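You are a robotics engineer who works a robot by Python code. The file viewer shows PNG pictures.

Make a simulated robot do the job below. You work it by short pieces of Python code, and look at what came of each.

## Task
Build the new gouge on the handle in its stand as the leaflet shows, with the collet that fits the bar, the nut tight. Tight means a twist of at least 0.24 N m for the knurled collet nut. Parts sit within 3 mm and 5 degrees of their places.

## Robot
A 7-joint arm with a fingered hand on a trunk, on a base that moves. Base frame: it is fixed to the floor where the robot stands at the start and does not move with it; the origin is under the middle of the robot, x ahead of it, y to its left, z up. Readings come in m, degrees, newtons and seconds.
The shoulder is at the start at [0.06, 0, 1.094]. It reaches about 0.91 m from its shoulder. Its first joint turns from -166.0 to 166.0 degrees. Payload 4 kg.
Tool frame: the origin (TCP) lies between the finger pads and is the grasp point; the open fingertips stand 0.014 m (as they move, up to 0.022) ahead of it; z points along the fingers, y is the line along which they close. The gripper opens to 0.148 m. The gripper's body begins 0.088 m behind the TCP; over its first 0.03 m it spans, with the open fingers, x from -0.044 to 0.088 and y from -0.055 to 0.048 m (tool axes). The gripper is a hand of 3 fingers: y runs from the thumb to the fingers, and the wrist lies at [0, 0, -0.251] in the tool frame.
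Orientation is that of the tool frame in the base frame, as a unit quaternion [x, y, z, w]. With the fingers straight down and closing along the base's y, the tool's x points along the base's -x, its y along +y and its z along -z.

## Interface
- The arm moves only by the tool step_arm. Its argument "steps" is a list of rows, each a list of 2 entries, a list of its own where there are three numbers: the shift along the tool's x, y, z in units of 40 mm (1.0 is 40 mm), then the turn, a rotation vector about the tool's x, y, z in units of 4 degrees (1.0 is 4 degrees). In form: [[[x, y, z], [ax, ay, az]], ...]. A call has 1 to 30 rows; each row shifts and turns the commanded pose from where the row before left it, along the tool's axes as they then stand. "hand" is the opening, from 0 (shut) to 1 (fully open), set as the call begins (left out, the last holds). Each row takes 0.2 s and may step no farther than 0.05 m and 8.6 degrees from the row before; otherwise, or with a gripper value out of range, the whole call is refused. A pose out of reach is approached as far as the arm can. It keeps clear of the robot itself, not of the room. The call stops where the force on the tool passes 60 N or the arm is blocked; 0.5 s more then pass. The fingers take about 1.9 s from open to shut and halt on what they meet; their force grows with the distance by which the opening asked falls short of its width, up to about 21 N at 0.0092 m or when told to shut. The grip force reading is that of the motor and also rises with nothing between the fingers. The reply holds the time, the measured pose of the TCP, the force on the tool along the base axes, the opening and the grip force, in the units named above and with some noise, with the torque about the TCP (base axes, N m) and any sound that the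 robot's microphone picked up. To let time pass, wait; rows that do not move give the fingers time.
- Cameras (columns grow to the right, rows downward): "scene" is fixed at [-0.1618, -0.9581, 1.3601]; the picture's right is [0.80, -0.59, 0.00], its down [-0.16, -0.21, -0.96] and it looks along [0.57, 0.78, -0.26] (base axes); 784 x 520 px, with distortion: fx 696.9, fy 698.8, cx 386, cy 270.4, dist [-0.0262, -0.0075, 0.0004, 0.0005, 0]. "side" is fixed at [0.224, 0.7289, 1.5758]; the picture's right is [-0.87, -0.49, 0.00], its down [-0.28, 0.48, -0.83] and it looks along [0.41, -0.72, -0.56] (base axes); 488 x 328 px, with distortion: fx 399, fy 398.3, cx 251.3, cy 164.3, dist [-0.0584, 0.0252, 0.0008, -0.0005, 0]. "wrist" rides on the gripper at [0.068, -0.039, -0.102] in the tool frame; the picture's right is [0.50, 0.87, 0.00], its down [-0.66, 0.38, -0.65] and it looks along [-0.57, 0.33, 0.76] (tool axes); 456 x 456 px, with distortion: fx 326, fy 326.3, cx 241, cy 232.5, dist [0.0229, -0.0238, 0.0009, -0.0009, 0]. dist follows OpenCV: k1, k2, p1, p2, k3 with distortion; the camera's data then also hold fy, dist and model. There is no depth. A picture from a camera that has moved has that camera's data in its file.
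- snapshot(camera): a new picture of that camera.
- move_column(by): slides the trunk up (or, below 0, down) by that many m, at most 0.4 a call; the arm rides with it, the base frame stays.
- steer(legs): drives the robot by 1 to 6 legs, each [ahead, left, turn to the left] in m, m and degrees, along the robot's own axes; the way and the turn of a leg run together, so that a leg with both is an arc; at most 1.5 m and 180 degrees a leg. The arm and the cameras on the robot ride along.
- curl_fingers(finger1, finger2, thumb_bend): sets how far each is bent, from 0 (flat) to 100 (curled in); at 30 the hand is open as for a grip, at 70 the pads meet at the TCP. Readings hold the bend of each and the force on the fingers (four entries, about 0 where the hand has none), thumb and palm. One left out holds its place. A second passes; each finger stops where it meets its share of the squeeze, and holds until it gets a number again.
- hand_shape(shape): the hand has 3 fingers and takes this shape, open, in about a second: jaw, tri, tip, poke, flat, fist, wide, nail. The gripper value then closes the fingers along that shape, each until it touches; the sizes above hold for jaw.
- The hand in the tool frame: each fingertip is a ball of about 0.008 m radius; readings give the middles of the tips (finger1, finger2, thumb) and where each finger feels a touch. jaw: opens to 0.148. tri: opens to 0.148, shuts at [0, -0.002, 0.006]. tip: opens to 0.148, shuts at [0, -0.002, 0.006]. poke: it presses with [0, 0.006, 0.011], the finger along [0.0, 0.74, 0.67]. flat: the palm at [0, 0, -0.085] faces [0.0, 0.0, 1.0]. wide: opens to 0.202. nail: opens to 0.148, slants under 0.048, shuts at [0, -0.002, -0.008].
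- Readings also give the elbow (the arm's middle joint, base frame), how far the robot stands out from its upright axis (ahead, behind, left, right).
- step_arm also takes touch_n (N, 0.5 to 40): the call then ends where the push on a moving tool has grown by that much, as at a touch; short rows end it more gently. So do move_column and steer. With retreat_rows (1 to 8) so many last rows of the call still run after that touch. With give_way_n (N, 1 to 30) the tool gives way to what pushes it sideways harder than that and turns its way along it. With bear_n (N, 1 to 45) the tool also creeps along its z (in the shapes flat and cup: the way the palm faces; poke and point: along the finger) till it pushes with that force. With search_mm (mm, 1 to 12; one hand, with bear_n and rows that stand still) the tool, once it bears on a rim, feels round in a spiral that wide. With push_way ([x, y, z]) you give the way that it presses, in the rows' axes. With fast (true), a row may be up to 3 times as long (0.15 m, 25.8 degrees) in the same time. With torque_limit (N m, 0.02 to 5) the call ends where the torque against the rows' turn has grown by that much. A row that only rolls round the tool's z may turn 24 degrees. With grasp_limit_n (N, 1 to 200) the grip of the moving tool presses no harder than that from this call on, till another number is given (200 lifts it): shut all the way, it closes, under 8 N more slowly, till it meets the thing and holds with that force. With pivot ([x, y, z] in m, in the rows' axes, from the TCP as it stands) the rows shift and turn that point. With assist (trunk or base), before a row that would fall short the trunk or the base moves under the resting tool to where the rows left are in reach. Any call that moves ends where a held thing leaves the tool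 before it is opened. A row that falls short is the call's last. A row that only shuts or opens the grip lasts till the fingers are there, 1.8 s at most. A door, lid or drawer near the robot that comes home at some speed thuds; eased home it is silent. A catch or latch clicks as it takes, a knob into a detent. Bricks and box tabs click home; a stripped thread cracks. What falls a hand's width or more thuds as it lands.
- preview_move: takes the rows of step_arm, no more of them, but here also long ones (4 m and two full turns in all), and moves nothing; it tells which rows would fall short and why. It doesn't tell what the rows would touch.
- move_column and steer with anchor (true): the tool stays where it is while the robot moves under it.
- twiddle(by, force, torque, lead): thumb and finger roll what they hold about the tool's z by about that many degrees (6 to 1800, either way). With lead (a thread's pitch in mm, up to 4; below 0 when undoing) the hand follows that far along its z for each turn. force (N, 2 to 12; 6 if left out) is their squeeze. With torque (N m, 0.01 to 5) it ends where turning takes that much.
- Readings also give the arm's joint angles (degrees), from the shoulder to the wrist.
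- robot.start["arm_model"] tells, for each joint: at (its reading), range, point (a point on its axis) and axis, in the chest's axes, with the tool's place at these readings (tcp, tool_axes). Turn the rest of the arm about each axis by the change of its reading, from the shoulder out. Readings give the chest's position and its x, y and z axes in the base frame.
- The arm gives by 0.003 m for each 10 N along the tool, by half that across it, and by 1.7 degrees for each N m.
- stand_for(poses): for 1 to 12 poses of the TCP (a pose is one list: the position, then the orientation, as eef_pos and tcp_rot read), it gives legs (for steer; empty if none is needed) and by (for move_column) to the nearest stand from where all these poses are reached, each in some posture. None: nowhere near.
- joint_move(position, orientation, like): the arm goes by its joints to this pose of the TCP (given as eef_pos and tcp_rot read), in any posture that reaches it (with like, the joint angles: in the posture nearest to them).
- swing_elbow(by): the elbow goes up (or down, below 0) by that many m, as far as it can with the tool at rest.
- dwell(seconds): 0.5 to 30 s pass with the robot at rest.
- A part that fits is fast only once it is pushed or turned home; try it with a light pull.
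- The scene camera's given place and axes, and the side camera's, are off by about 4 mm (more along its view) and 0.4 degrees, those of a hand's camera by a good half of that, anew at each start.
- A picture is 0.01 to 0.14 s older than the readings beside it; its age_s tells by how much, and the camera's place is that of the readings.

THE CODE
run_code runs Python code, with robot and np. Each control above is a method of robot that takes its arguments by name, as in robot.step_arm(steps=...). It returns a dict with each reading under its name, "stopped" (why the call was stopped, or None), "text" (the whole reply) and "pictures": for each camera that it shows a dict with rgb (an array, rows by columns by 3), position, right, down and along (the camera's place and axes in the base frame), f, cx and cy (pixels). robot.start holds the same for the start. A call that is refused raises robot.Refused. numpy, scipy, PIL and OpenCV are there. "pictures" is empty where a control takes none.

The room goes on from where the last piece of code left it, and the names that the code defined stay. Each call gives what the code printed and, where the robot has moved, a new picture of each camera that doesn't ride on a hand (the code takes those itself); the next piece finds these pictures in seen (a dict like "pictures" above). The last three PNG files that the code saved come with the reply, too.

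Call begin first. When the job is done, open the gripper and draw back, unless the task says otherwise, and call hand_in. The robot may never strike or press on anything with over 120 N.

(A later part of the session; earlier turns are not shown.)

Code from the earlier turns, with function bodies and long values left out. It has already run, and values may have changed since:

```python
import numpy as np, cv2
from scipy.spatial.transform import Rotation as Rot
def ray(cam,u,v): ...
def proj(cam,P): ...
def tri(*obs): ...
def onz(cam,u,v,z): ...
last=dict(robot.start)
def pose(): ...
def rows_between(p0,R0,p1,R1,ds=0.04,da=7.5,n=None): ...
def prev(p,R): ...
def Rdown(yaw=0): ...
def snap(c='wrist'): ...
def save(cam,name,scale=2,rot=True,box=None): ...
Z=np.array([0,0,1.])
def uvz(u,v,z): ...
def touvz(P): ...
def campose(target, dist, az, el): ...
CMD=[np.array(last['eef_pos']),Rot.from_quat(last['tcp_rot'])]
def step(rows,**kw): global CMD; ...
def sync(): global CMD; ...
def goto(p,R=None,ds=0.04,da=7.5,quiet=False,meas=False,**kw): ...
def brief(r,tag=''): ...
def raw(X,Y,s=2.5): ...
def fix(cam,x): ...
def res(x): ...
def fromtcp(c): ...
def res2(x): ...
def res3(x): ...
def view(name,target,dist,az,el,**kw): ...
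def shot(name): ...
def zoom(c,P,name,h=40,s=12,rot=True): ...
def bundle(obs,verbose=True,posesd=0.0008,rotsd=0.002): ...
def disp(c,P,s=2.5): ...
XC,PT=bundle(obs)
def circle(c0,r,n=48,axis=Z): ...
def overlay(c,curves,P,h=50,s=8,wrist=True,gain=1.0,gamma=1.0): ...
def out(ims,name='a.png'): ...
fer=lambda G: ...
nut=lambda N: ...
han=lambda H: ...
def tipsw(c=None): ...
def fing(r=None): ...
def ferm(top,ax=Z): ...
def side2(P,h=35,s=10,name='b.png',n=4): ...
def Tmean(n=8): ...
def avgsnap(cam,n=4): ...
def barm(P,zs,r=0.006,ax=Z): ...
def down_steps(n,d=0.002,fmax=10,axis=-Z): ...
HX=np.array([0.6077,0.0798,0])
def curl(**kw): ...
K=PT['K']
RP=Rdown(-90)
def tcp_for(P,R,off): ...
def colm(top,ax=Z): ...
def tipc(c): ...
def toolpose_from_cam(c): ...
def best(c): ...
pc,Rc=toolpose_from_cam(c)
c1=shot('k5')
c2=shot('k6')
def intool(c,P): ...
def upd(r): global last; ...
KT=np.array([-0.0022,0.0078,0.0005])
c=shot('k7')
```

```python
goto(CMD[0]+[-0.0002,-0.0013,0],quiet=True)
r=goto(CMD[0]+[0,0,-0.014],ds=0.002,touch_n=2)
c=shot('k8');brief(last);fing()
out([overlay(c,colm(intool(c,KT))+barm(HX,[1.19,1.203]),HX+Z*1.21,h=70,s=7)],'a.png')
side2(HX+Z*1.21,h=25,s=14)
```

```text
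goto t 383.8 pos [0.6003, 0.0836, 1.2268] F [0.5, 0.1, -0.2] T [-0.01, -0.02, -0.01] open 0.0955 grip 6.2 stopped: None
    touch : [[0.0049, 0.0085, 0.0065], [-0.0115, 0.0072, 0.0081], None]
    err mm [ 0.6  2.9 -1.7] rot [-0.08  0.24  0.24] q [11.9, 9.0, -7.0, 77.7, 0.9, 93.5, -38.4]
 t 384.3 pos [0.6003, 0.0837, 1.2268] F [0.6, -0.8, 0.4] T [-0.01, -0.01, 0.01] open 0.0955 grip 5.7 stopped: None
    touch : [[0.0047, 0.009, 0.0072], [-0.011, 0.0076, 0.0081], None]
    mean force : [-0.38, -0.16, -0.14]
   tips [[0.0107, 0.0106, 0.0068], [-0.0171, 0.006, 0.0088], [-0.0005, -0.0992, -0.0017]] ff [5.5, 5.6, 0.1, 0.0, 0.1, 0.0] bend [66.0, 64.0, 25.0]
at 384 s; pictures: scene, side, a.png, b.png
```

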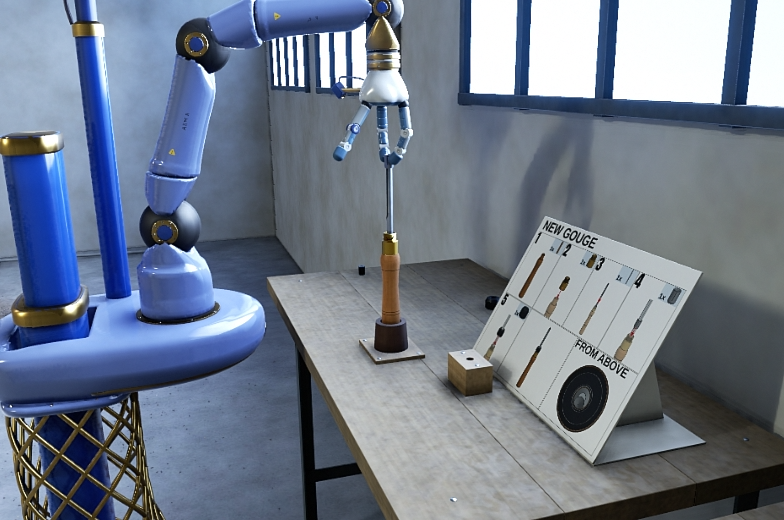

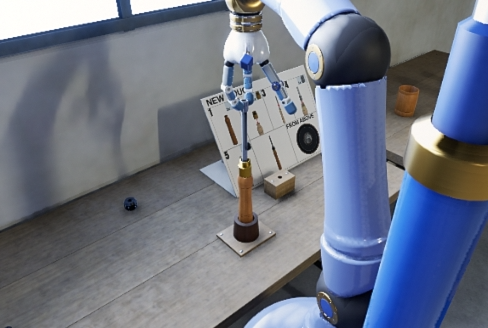

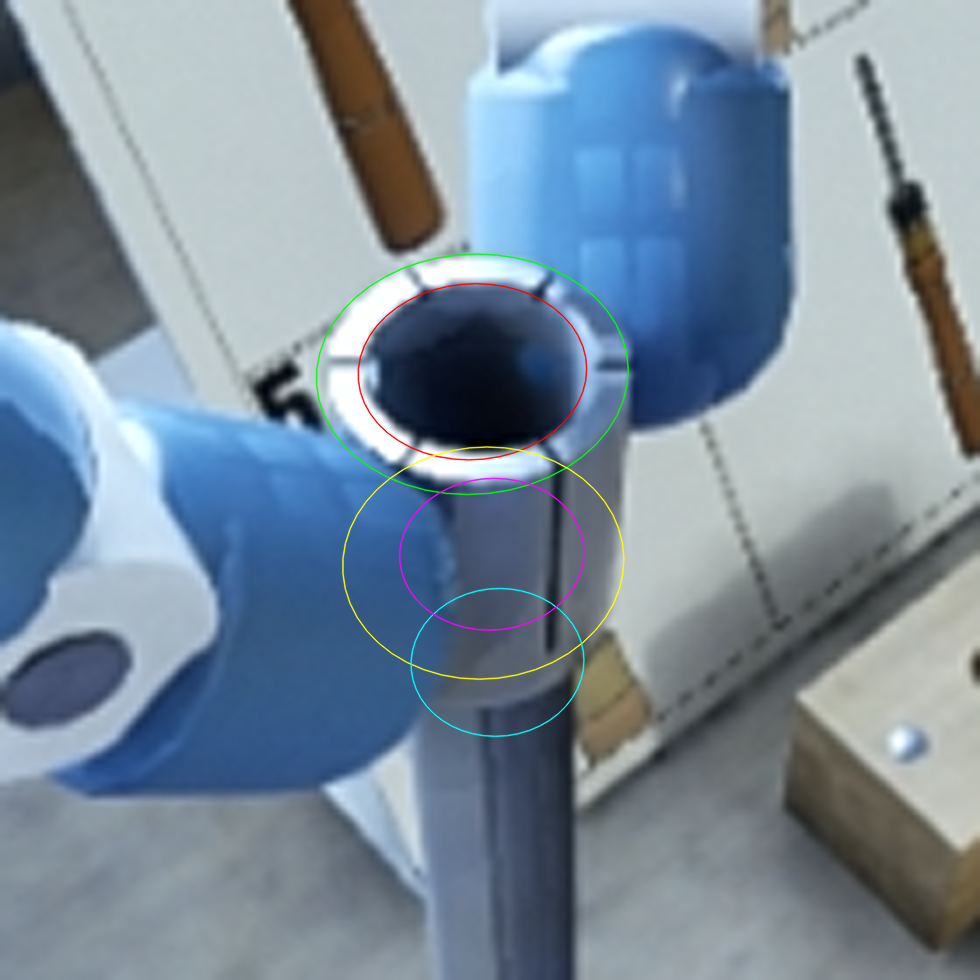

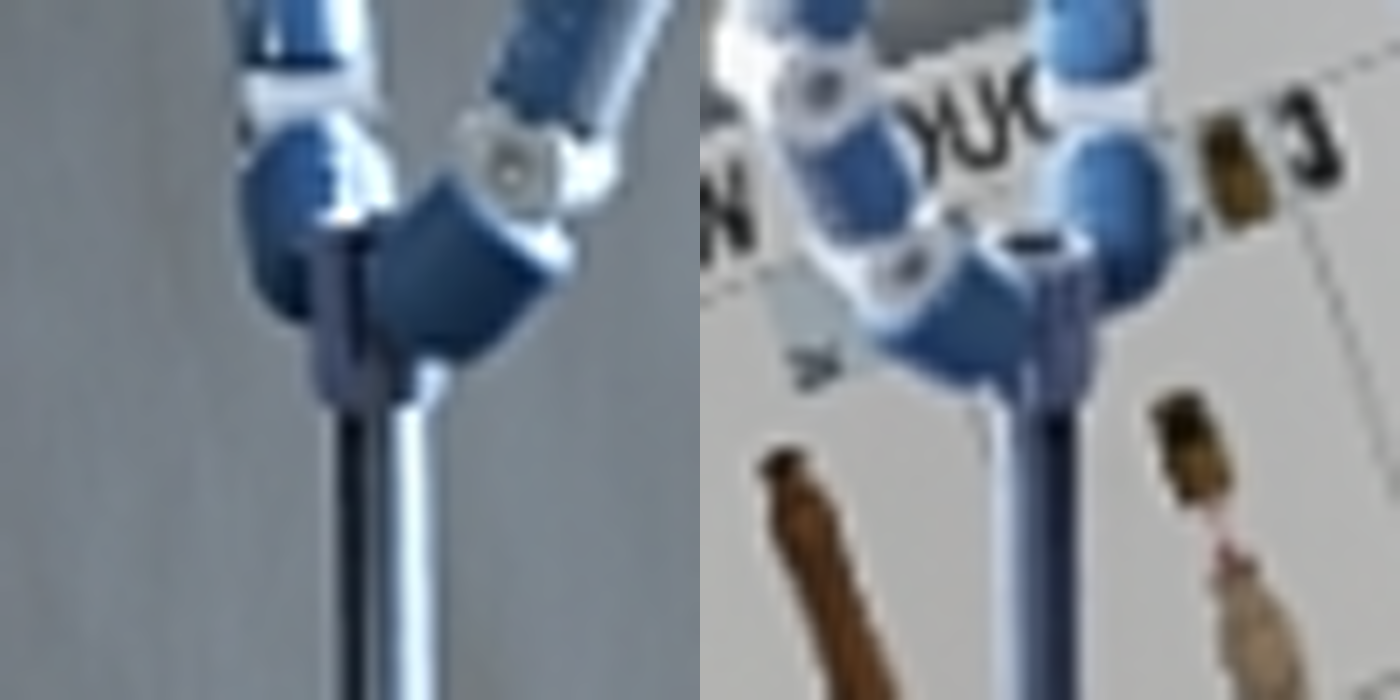

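```python
r=goto(CMD[0]+[0,0,-0.05],ds=0.005,touch_n=3);fing()
PIV=np.array([-0.003,0.0083,0.0075])
pv=CMD[0]+CMD[1].apply(PIV);print('pivot',pv)
def Rt(theta,az=0.0):
    # fingers point down, leaning by theta towards azimuth az; tool y points to az and up
    return Rot.from_euler('z',az,degrees=True)*Rot.from_euler('y',-theta,degrees=True)*RP
def path(poses,**kw):
    p0,R0=CMD;rows=[]
    for p,R in poses:
        rows+=rows_between(p0,R0,p,R);p0,R0=np.array(p),R
    for i in range(0,len(rows),30):
        r=step(rows[i:i+30],**kw)
        if r['stopped']:break
    return r
def prevpath(poses):
    p0,R0=CMD;rows=[]
    for p,R in poses:
        rows+=rows_between(p0,R0,p,R,0.1,15);p0,R0=np.array(p),R
    r=robot.preview_move(steps=rows);print(r['text']);return r
prevpath([(tcp_for(pv,Rt(t),PIV),Rt(t)) for t in (15,30,45)]+[(tcp_for(pv-Z*0.09,Rt(45),PIV),Rt(45))])
r=path([(tcp_for(pv,Rt(t),PIV),Rt(t)) for t in np.arange(2,21,2)],touch_n=4);brief(r);fing()
c=shot('k9');save(c,'a.png',2)
side2(HX+Z*1.15,h=70,s=5)
```

```text
goto t 386.8 pos [0.6, 0.0825, 1.176] F [0.1, -0.5, -0.4] T [-0.02, 0.02, 0.02] open 0.0955 grip 5.7 stopped: None
    touch : [[0.0046, 0.0105, 0.0071], [-0.0121, 0.0074, 0.0076], None]
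    err mm [ 0.3  1.8 -2.5] rot [-0.08  0.24  0.24] q [11.7, 8.3, -6.9, 87.5, 0.8, 84.4, -38.3]
   tips [[0.0107, 0.0106, 0.0068], [-0.0171, 0.006, 0.0088], [-0.0005, -0.0992, -0.0017]] ff [5.6, 5.4, 0.0, 0.1, 0.1, 0.0] bend [66.0, 64.0, 25.0]
pivot [0.608  0.0777 1.171 ]
every row is in reach
fingertips at the last pose, as now bent (base frame): [[0.609, 0.093, 1.081], [0.607, 0.065, 1.077], [0.525, 0.082, 1.01]]
 t 389.3 pos [0.597, 0.0821, 1.1728] F [-0.6, 0.6, 0.2] T [-0.06, 0.0, -0.01] open 0.0955 grip 5.5 stopped: None
    touch : [[0.0047, 0.0107, 0.0068], [-0.0109, 0.007, 0.0087], None]
   tips [[0.0107, 0.0106, 0.0068], [-0.0171, 0.006, 0.0088], [-0.0005, -0.0992, -0.0017]] ff [5.7, 5.6, 0.0, 0.0, 0.0, 0.0] bend [66.0, 64.0, 25.0]
at 390 s; pictures: scene, side, a.png, b.png
```

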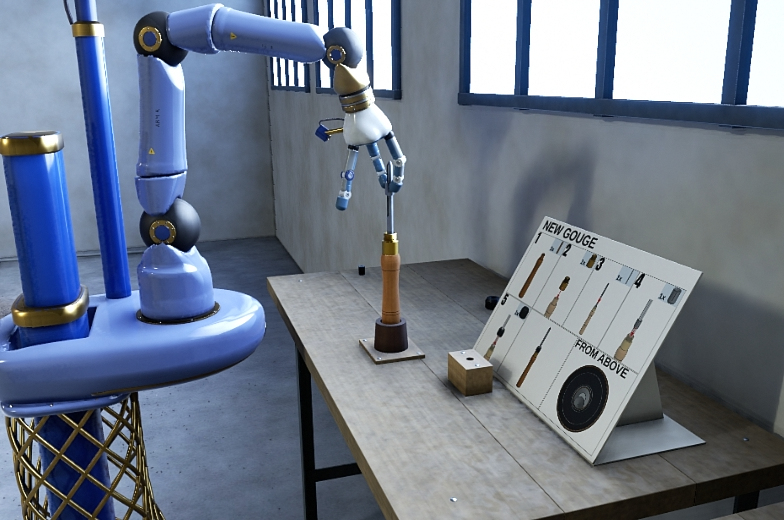

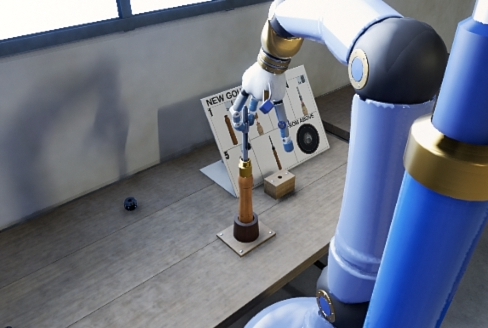

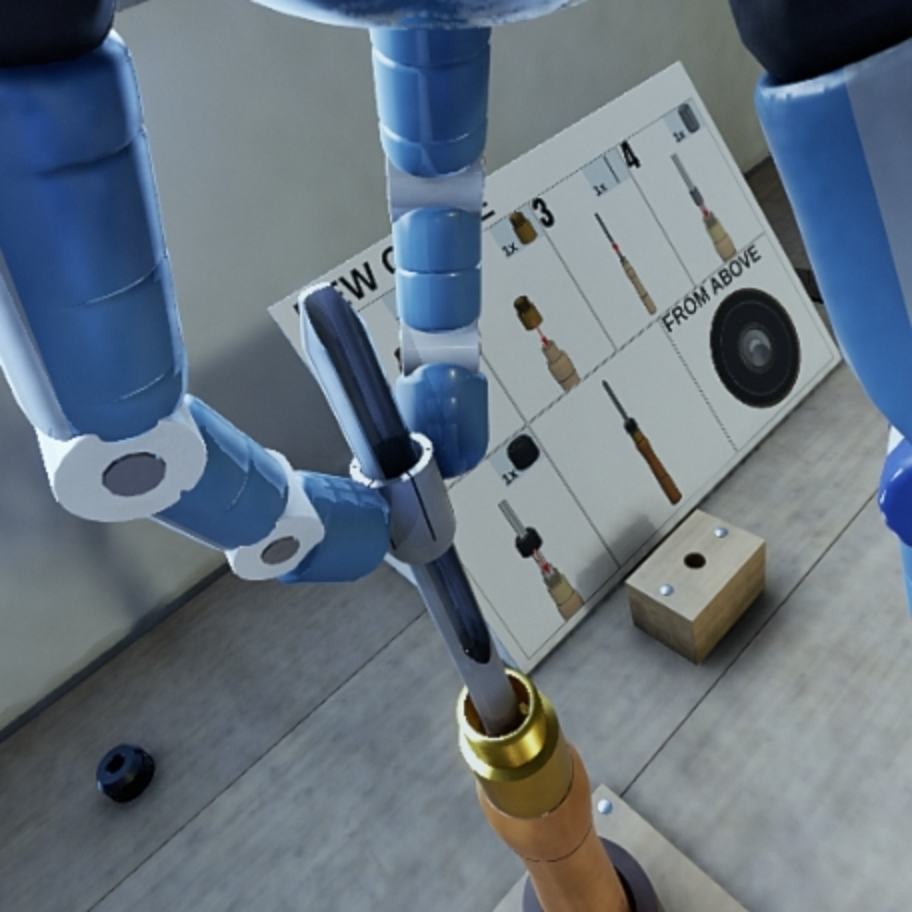

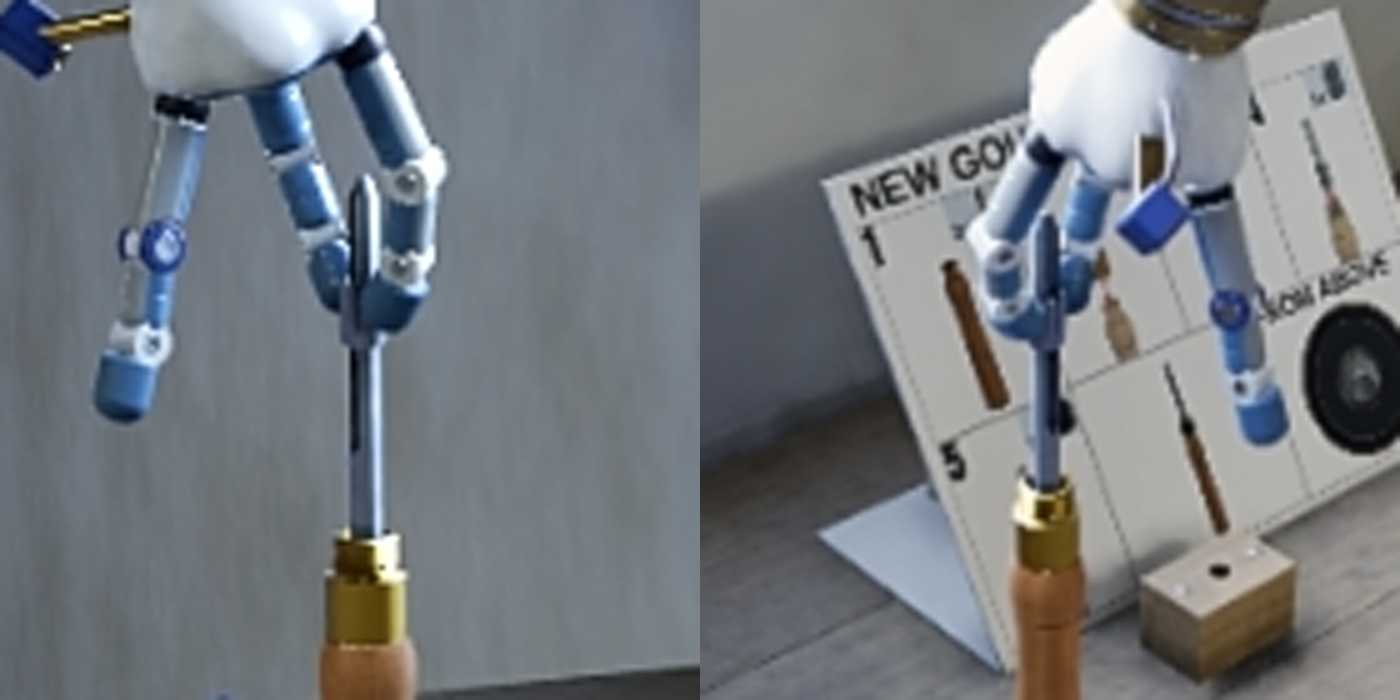

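```python
r=path([(tcp_for(pv,Rt(t),PIV),Rt(t)) for t in list(np.arange(22,45,2))+[45]],touch_n=4);brief(r);fing()
pv=pv+np.array([0.0008,0.0005,0])
r=goto(tcp_for([pv[0],pv[1],1.10],Rt(45),PIV),Rt(45),ds=0.005,touch_n=3);fing()
c=shot('k10');save(c,'a.png',2)
side2(HX+Z*1.14,h=70,s=5)
```

```text
t 392.8 pos [0.5968, 0.0831, 1.1688] F [0.6, 0.1, 0.3] T [0.0, 0.06, 0.0] open 0.0954 grip 6.1 stopped: None
    touch : [[0.005, 0.0097, 0.0066], [-0.0106, 0.0063, 0.0083], None]
   tips [[0.0107, 0.0106, 0.0068], [-0.0171, 0.006, 0.0088], [-0.0005, -0.0992, -0.0017]] ff [5.9, 5.9, 0.1, 0.0, 0.0, 0.0] bend [66.0, 64.0, 25.0]
goto t 396.2 pos [0.5968, 0.0819, 1.0966] F [-0.1, 1.4, 1.5] T [0.0, -0.01, 0.01] open 0.0954 grip 5.8 stopped: None
    touch : [[0.0051, 0.0102, 0.0068], [-0.0117, 0.0064, 0.0074], None]
    err mm [-0.8  0.7 -2.8] rot [-0.07 -0.   -0.03] q [14.6, -5.9, -24.4, 131.2, 56.4, 43.1, -98.1]
   tips [[0.0107, 0.0106, 0.0068], [-0.0171, 0.006, 0.0088], [-0.0005, -0.0992, -0.0017]] ff [5.9, 5.6, 0.1, 0.0, 0.0, 0.0] bend [66.0, 64.0, 25.0]
at 397 s; pictures: scene, side, a.png, b.png
```

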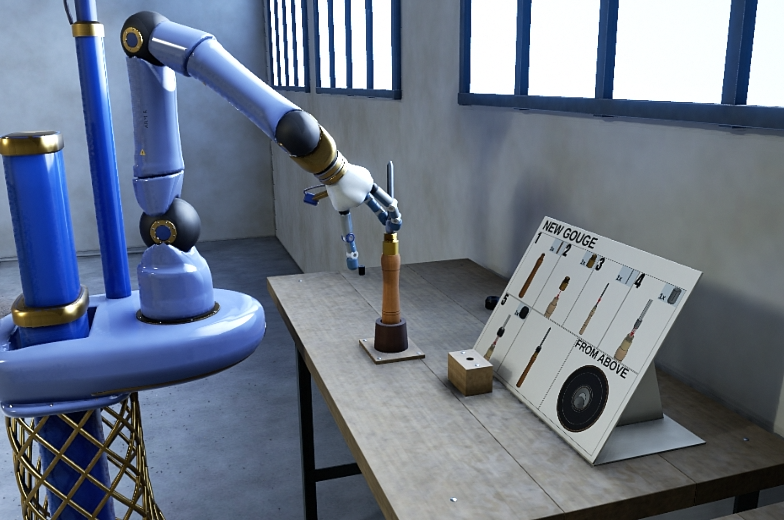

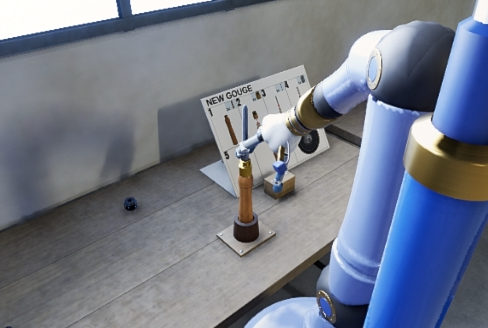

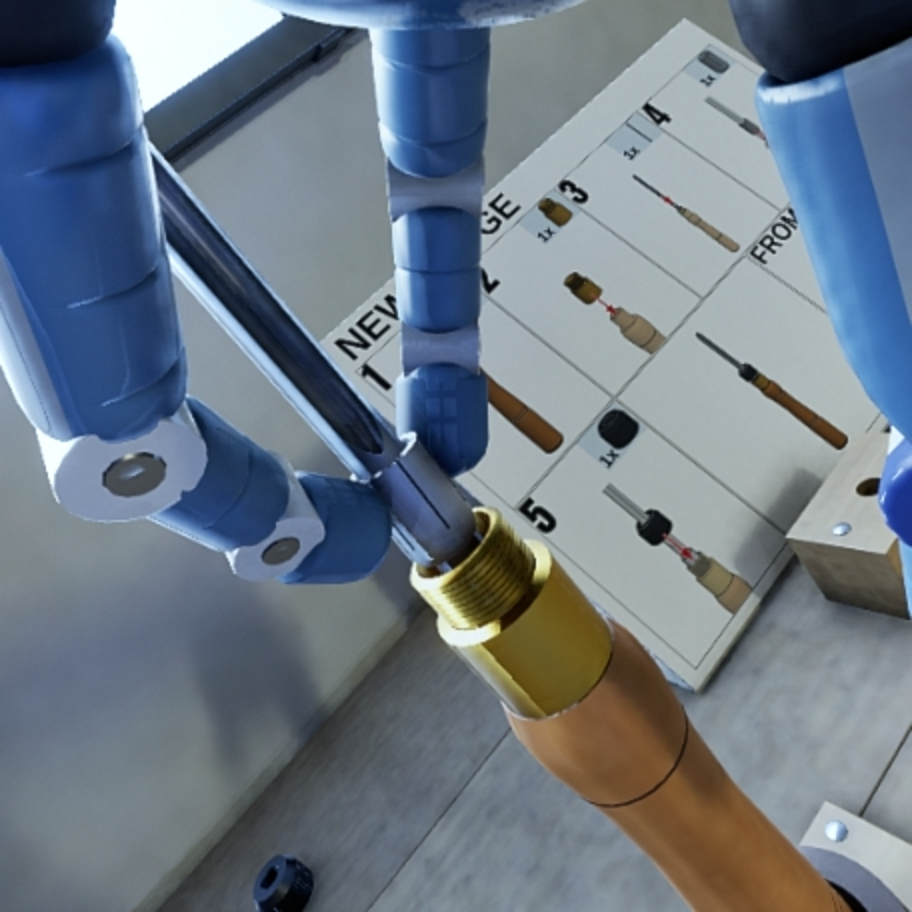

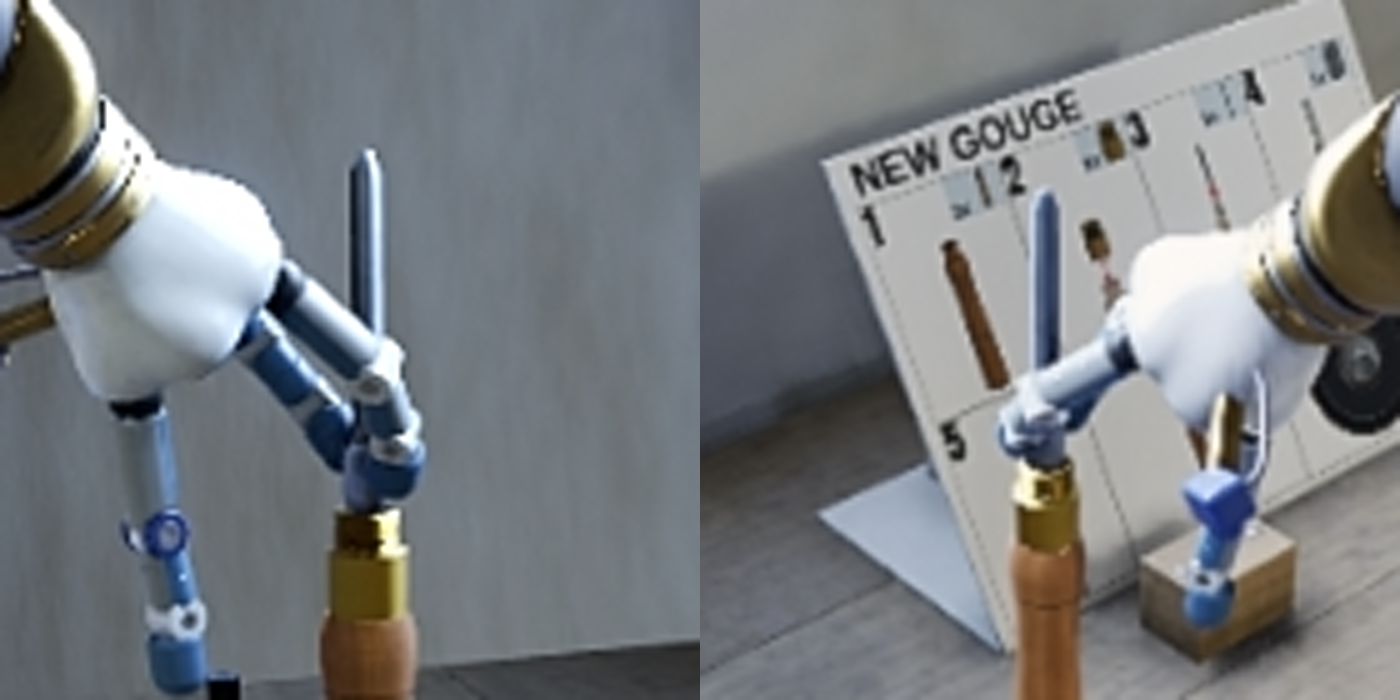

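```python
r=down_steps(10,d=0.002,fmax=5);fing()
c=shot('k11')
def wz(c,P,h=70,s=7,curves=[],**kw):
    # wrist crop, turned so that the vertical is up
    cf=fix(c,XC);q=proj(cf,[P,np.array(P)+Z*0.02]);d=q[1]-q[0]
    im=(np.clip(c['rgb']/255.*kw.get('gain',1),0,1)**kw.get('gamma',1)*255).astype(np.uint8)
    up=d/np.linalg.norm(d);ri=np.array([-up[1],up[0]])
    A=np.array([ri,-up])*s;t=np.array([h*s,h*s])-A@q[0]
    o=cv2.warpAffine(im,np.c_[A,t],(2*h*s,2*h*s),flags=cv2.INTER_CUBIC)
    for k,cv_ in enumerate(curves):
        qq=proj(cf,cv_)@A.T+t
        cv2.polylines(o,[np.round(qq*16).astype(np.int32)],False,[(255,0,0),(0,255,0),(255,255,0),(0,255,255),(255,0,255)][k%5],1,cv2.LINE_AA,4)
    return o
FT=HX+Z*1.0765
out([wz(c,FT)],'a.png')
side2(FT,h=25,s=14)
```

```text
[0.5976 0.0812 1.0974] [0.5978, 0.0817, 1.0945] F [-0.31, 0.09, 0.72] T [-0.03, 0.02, 0.01] tipz [0.0068, 0.0088, -0.0017] None None None
[0.5976 0.0812 1.0954] [0.5972, 0.0814, 1.0926] F [-0.02, 0.03, 0.51] T [-0.05, 0.01, -0.02] tipz [0.0068, 0.0088, -0.0017] None None None
[0.5976 0.0812 1.0934] [0.5975, 0.0811, 1.0908] F [-0.21, 0.1, 0.73] T [-0.03, -0.02, -0.01] tipz [0.0068, 0.0088, -0.0017] None None None
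[0.5976 0.0812 1.0914] [0.5966, 0.0814, 1.0886] F [0.06, 0.12, 0.61] T [-0.03, -0.01, -0.03] tipz [0.0068, 0.0088, -0.0017] None None None
[0.5976 0.0812 1.0894] [0.5973, 0.0816, 1.0864] F [0.01, 0.49, 0.42] T [-0.02, -0.01, 0.01] tipz [0.0068, 0.0088, -0.0017] None None None
[0.5976 0.0812 1.0874] [0.5966, 0.0827, 1.0855] F [0.15, 0.26, 1.14] T [-0.04, 0.01, -0.01] tipz [0.0068, 0.0088, -0.0017] None None None
[0.5976 0.0812 1.0854] [0.5971, 0.0825, 1.0833] F [0.17, 0.32, 2.69] T [-0.04, -0.02, -0.02] tipz [0.0068, 0.0079, -0.0017] None None None
[0.5976 0.0812 1.0834] [0.5975, 0.0812, 1.0821] F [0.38, 0.24, 4.91] T [0.01, -0.04, -0.01] tipz [0.0075, 0.0076, -0.0017] None None None
[0.5977 0.0814 1.0828] [0.5977, 0.0814, 1.0828] F [-0.29, 0.59, 2.86] T [0.04, -0.02, 0.03] tipz [0.0058, 0.0061, -0.0017] stopped in row 2: the held thing left the tool; the commanded pose is now the measured one None None
[0.5967 0.0826 1.0828] [0.5968, 0.0826, 1.0825] F [0.58, 0.07, 2.23] T [0.01, -0.02, 0.02] tipz [0.0076, 0.0038, -0.0017] None None None
   tips [[0.0101, 0.0079, 0.0076], [-0.0168, 0.0077, 0.0038], [-0.0005, -0.0992, -0.0017]] ff [5.1, 4.1, 0.0, 0.0, 0.0, 0.0] bend [66.0, 65.0, 25.0]
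at 412 s; pictures: scene, side, a.png, b.png
```

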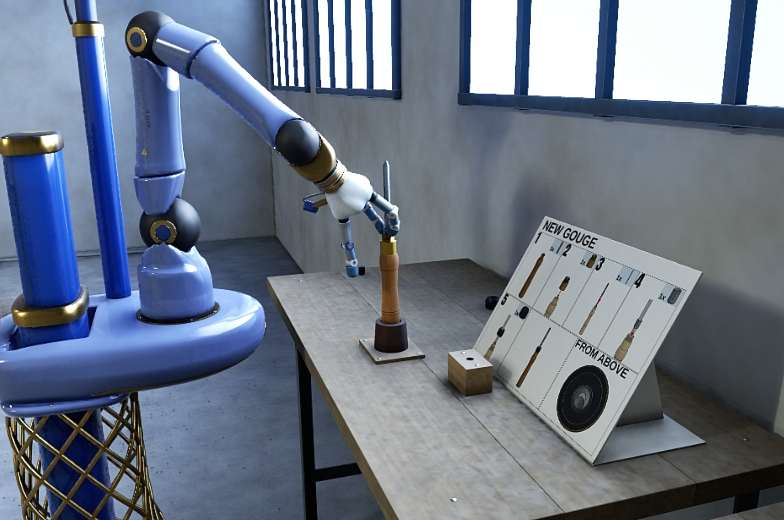

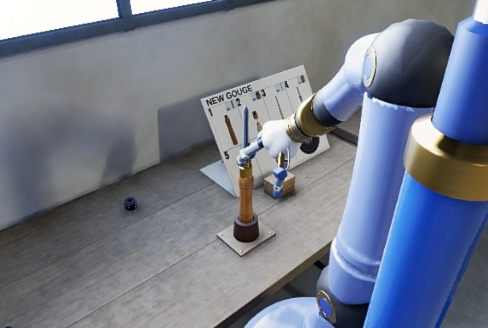

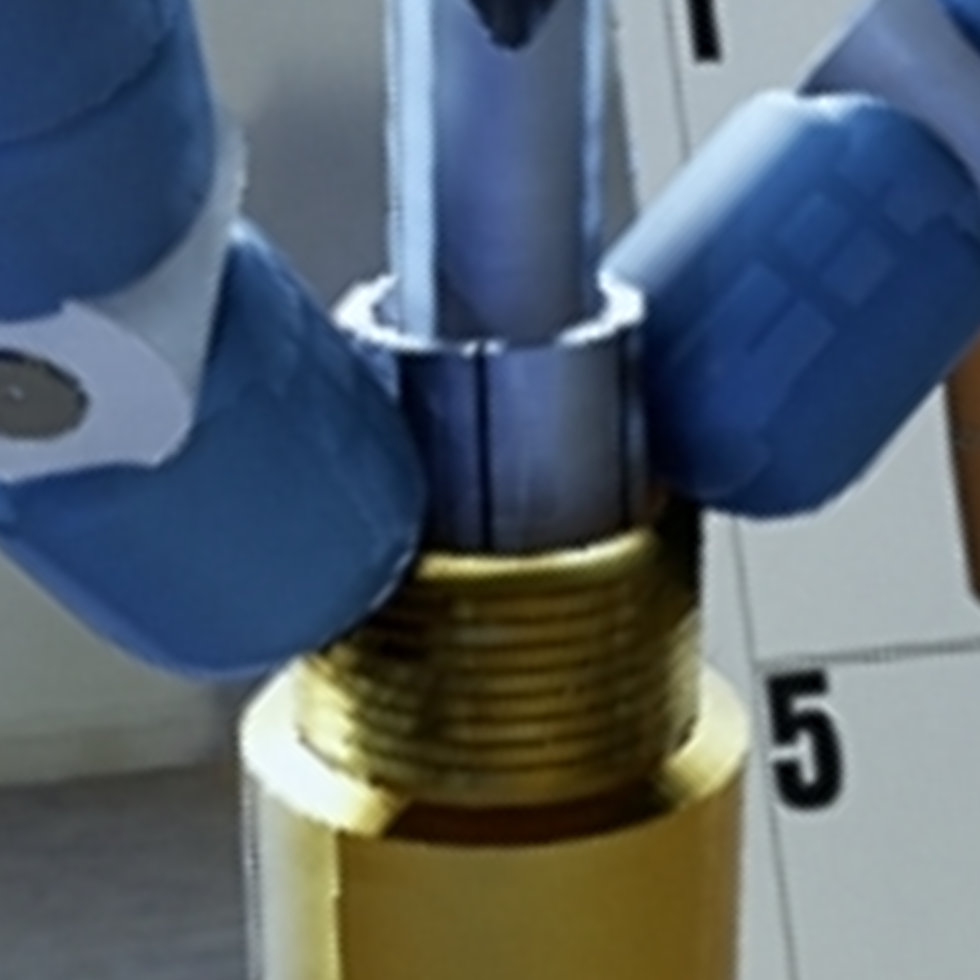

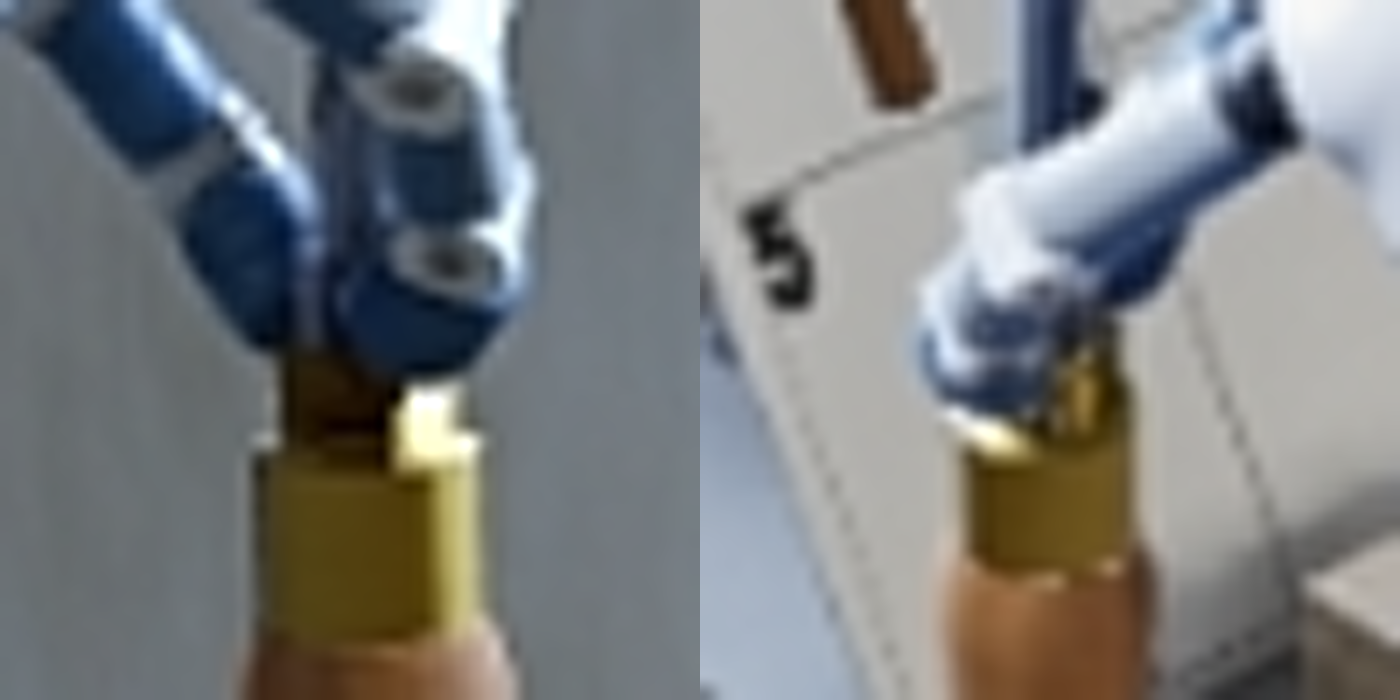

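```python
goto(CMD[0]+[0.001,-0.001,0.002],quiet=True)
r=curl(finger1=62,finger2=62);brief(r);fing()
r=curl(finger1=56,finger2=56);brief(r);fing()
upd(robot.dwell(seconds=1.5))
c=shot('k12')
out([wz(c,FT),wz(c,FT,curves=ferm(FT)+colm(FT+Z*0.008))],'a.png')
side2(FT,h=25,s=14)
```

```text
t 413.7 pos [0.5968, 0.0824, 1.0827] F [-0.2, -0.2, 0.2] T [0.02, 0.0, 0.0] open 0.0967 grip 0.0 stopped: None
    mean force : [0.15, -0.01, 0.51]
   tips [[0.0193, 0.011, 0.0061], [-0.0188, 0.0099, 0.0037], [-0.0005, -0.0992, -0.0017]] ff [0.0, 0.2, 0.0, 0.1, 0.0, 0.0] bend [62.0, 64.0, 25.0]
 t 414.7 pos [0.5969, 0.0824, 1.0827] F [0.8, 0.1, -0.6] T [0.01, -0.01, 0.01] open 0.1041 grip 0.0 stopped: None
    mean force : [-0.15, -0.07, -0.01]
   tips [[0.028, 0.016, 0.0059], [-0.0284, 0.0168, 0.0061], [-0.0005, -0.0992, -0.0017]] ff [0.0, 0.0, 0.0, 0.0, 0.0, 0.0] bend [56.0, 56.0, 25.0]
at 417 s; pictures: scene, side, a.png, b.png
```

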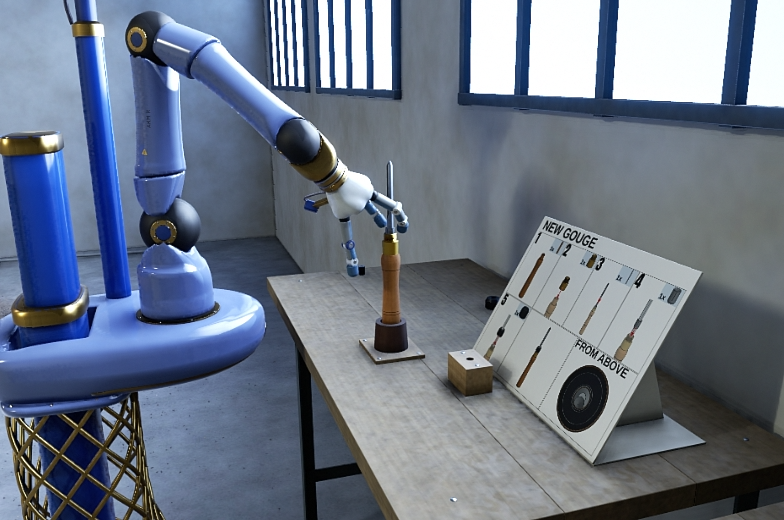

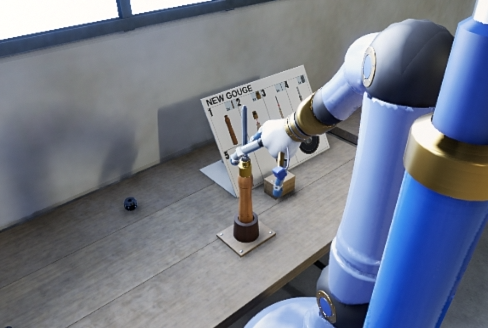

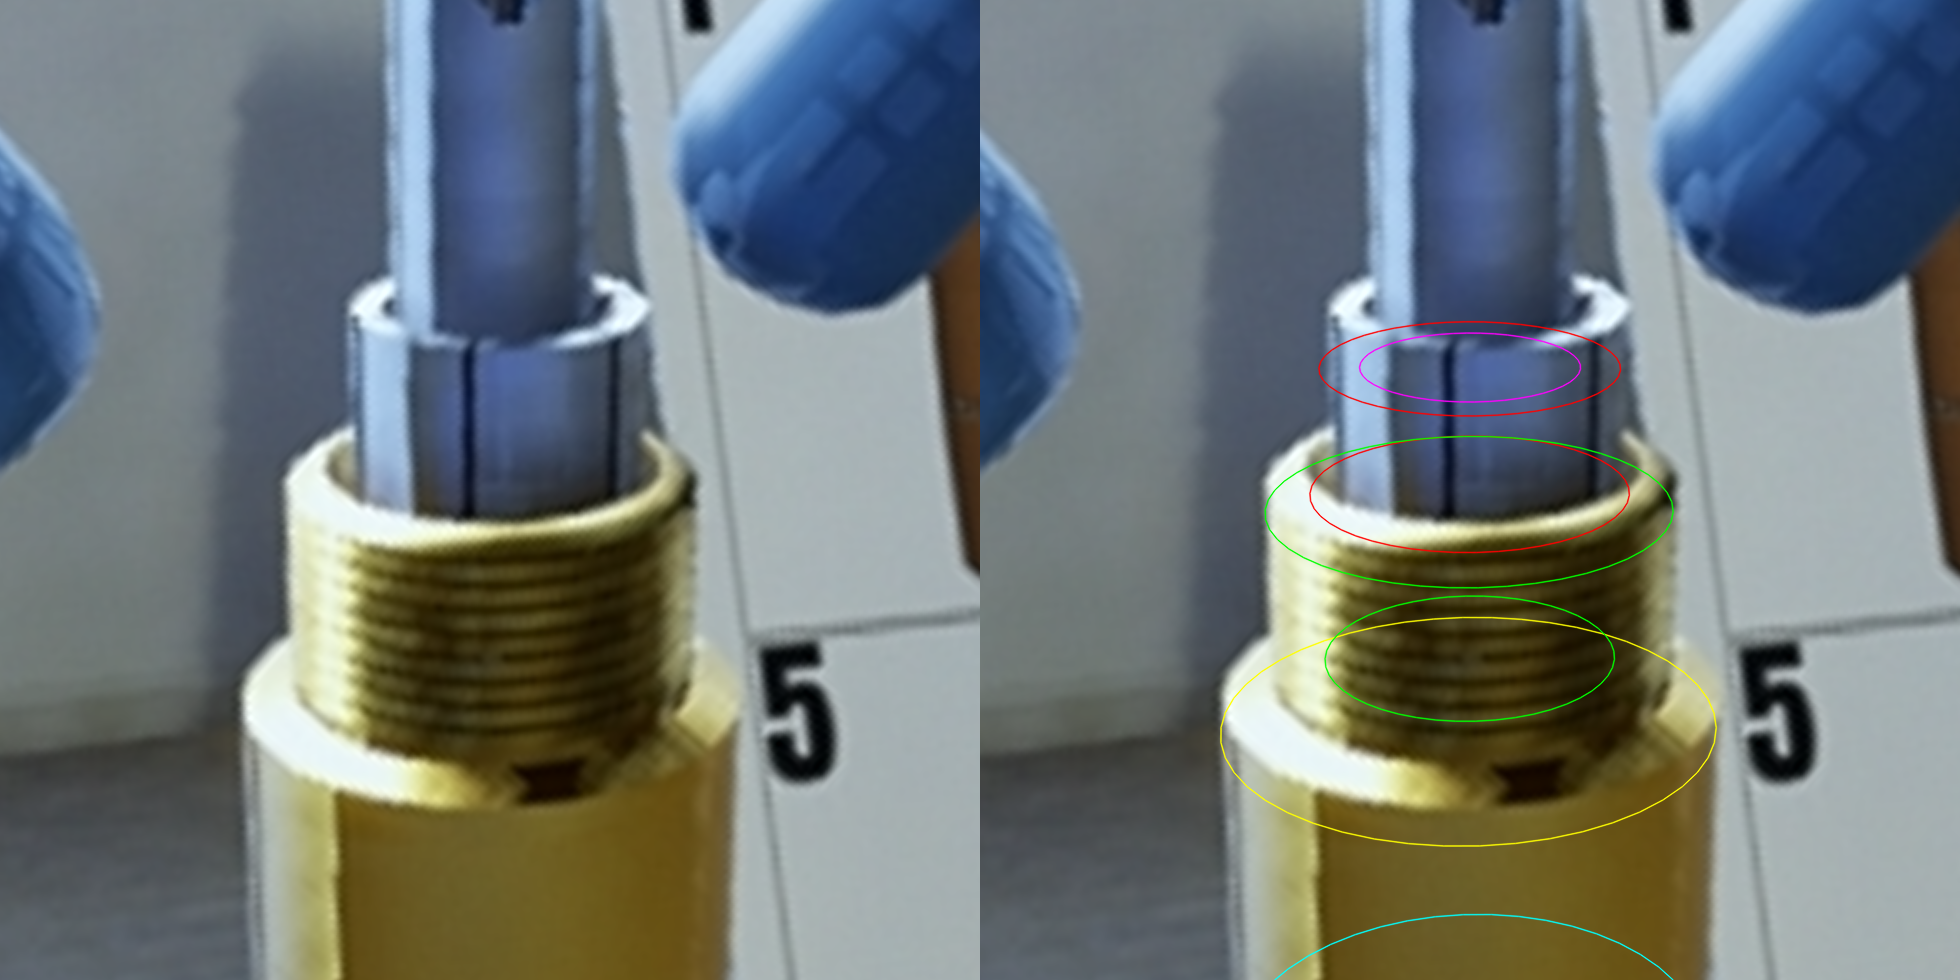

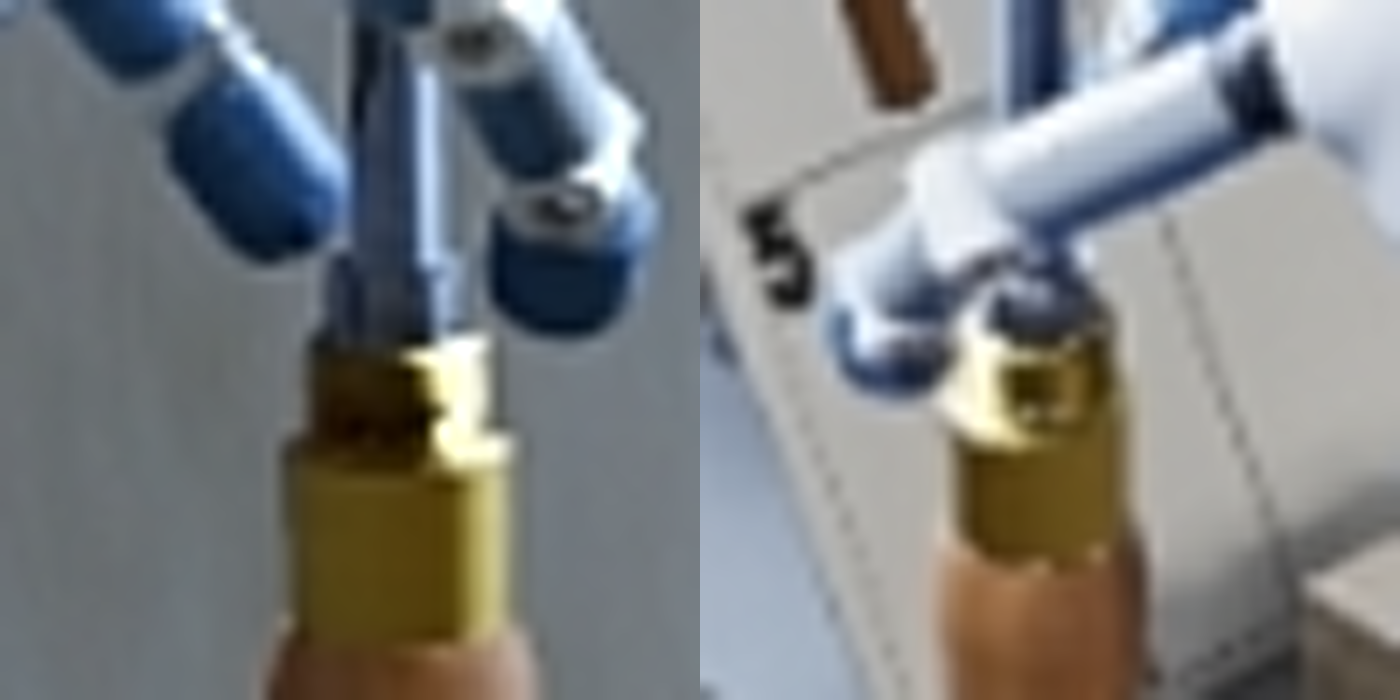

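```python
CMD[0]=best(c)
PB=np.array([0,0.0077,0.0058])
goto(tcp_for(HX+[0.0005,0,1.099],Rt(45),PB),Rt(45),ds=0.005,grasp_limit_n=200)
r=curl(finger1=63,finger2=63);r=curl(finger1=65.7,finger2=65.7);upd(robot.dwell(seconds=0.5));brief(last);fing()
r=down_steps(8,d=0.0015,fmax=6);fing();print(last.get('touch'))
c=shot('k13')
out([wz(c,FT)],'a.png')
side2(FT,h=25,s=14)
```

```text
goto t 417.7 pos [0.6, 0.0797, 1.0964] F [0.2, 0.3, 0.0] T [0.0, 0.0, 0.0] open 0.1041 grip 0.0 stopped: None
    err mm [ 1.3 -0.1 -1.3] rot [-0.03  0.1   0.07] q [14.5, -5.4, -24.5, 130.4, 56.3, 43.4, -97.7]
 t 420.0 pos [0.5999, 0.0797, 1.0964] F [-0.6, -1.1, 0.8] T [0.03, -0.03, -0.02] open 0.0934 grip 0.1 stopped: None
    mean force : [0.28, -0.3, -0.26]
   tips [[0.0143, 0.0076, 0.0061], [-0.0148, 0.0089, 0.0059], [-0.0005, -0.0992, -0.0017]] ff [0.0, 0.0, 0.0, 0.1, 0.1, 0.0] bend [65.0, 65.0, 25.0]
[0.5987 0.0798 1.0962] [0.5997, 0.0791, 1.0974] F [-0.1, 0.23, -0.25] T [0.01, -0.01, -0.02] tipz [0.0061, 0.0059, -0.0017] None None None
[0.5987 0.0798 1.0947] [0.5992, 0.0783, 1.0943] F [0.33, 0.21, 0.07] T [-0.05, 0.02, -0.02] tipz [0.0061, 0.0059, -0.0017] None None None
[0.5987 0.0798 1.0932] [0.6008, 0.0792, 1.0929] F [0.02, -0.12, -0.19] T [-0.01, -0.03, 0.0] tipz [0.0061, 0.0059, -0.0017] None None None
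[0.5987 0.0798 1.0917] [0.599, 0.0789, 1.0911] F [-0.09, -0.15, -0.19] T [0.0, -0.01, -0.01] tipz [0.0061, 0.0059, -0.0017] None None None
[0.5987 0.0798 1.0902] [0.5992, 0.079, 1.0894] F [-0.08, 0.11, 0.13] T [0.04, 0.0, 0.01] tipz [0.0048, 0.0059, -0.0017] None None None
[0.5994 0.0785 1.0887] [0.5994, 0.0785, 1.0887] F [-0.03, 0.63, 0.22] T [-0.03, 0.0, 0.0] tipz [0.0069, 0.0061, -0.0017] stopped in row 3: the held thing left the tool; the commanded pose is now the measured one None None
[0.5994 0.0785 1.0872] [0.5993, 0.0789, 1.0887] F [-0.12, -0.06, 0.77] T [-0.04, 0.01, 0.02] tipz [0.0071, 0.0081, -0.0017] None None None
[0.5994 0.0785 1.0857] [0.5988, 0.0771, 1.0865] F [-0.49, 0.49, 1.6] T [-0.02, -0.05, -0.01] tipz [0.0059, 0.007, -0.0017] None None None
   tips [[0.0134, 0.0094, 0.0059], [-0.0173, 0.0081, 0.007], [-0.0005, -0.0992, -0.0017]] ff [1.8, 1.7, 0.1, 0.0, 0.0, 0.0] bend [66.0, 64.0, 25.0]
[[0.007, 0.0086, 0.0055], [-0.0093, 0.0079, 0.007], None]
at 432 s; pictures: scene, side, a.png, b.png
```

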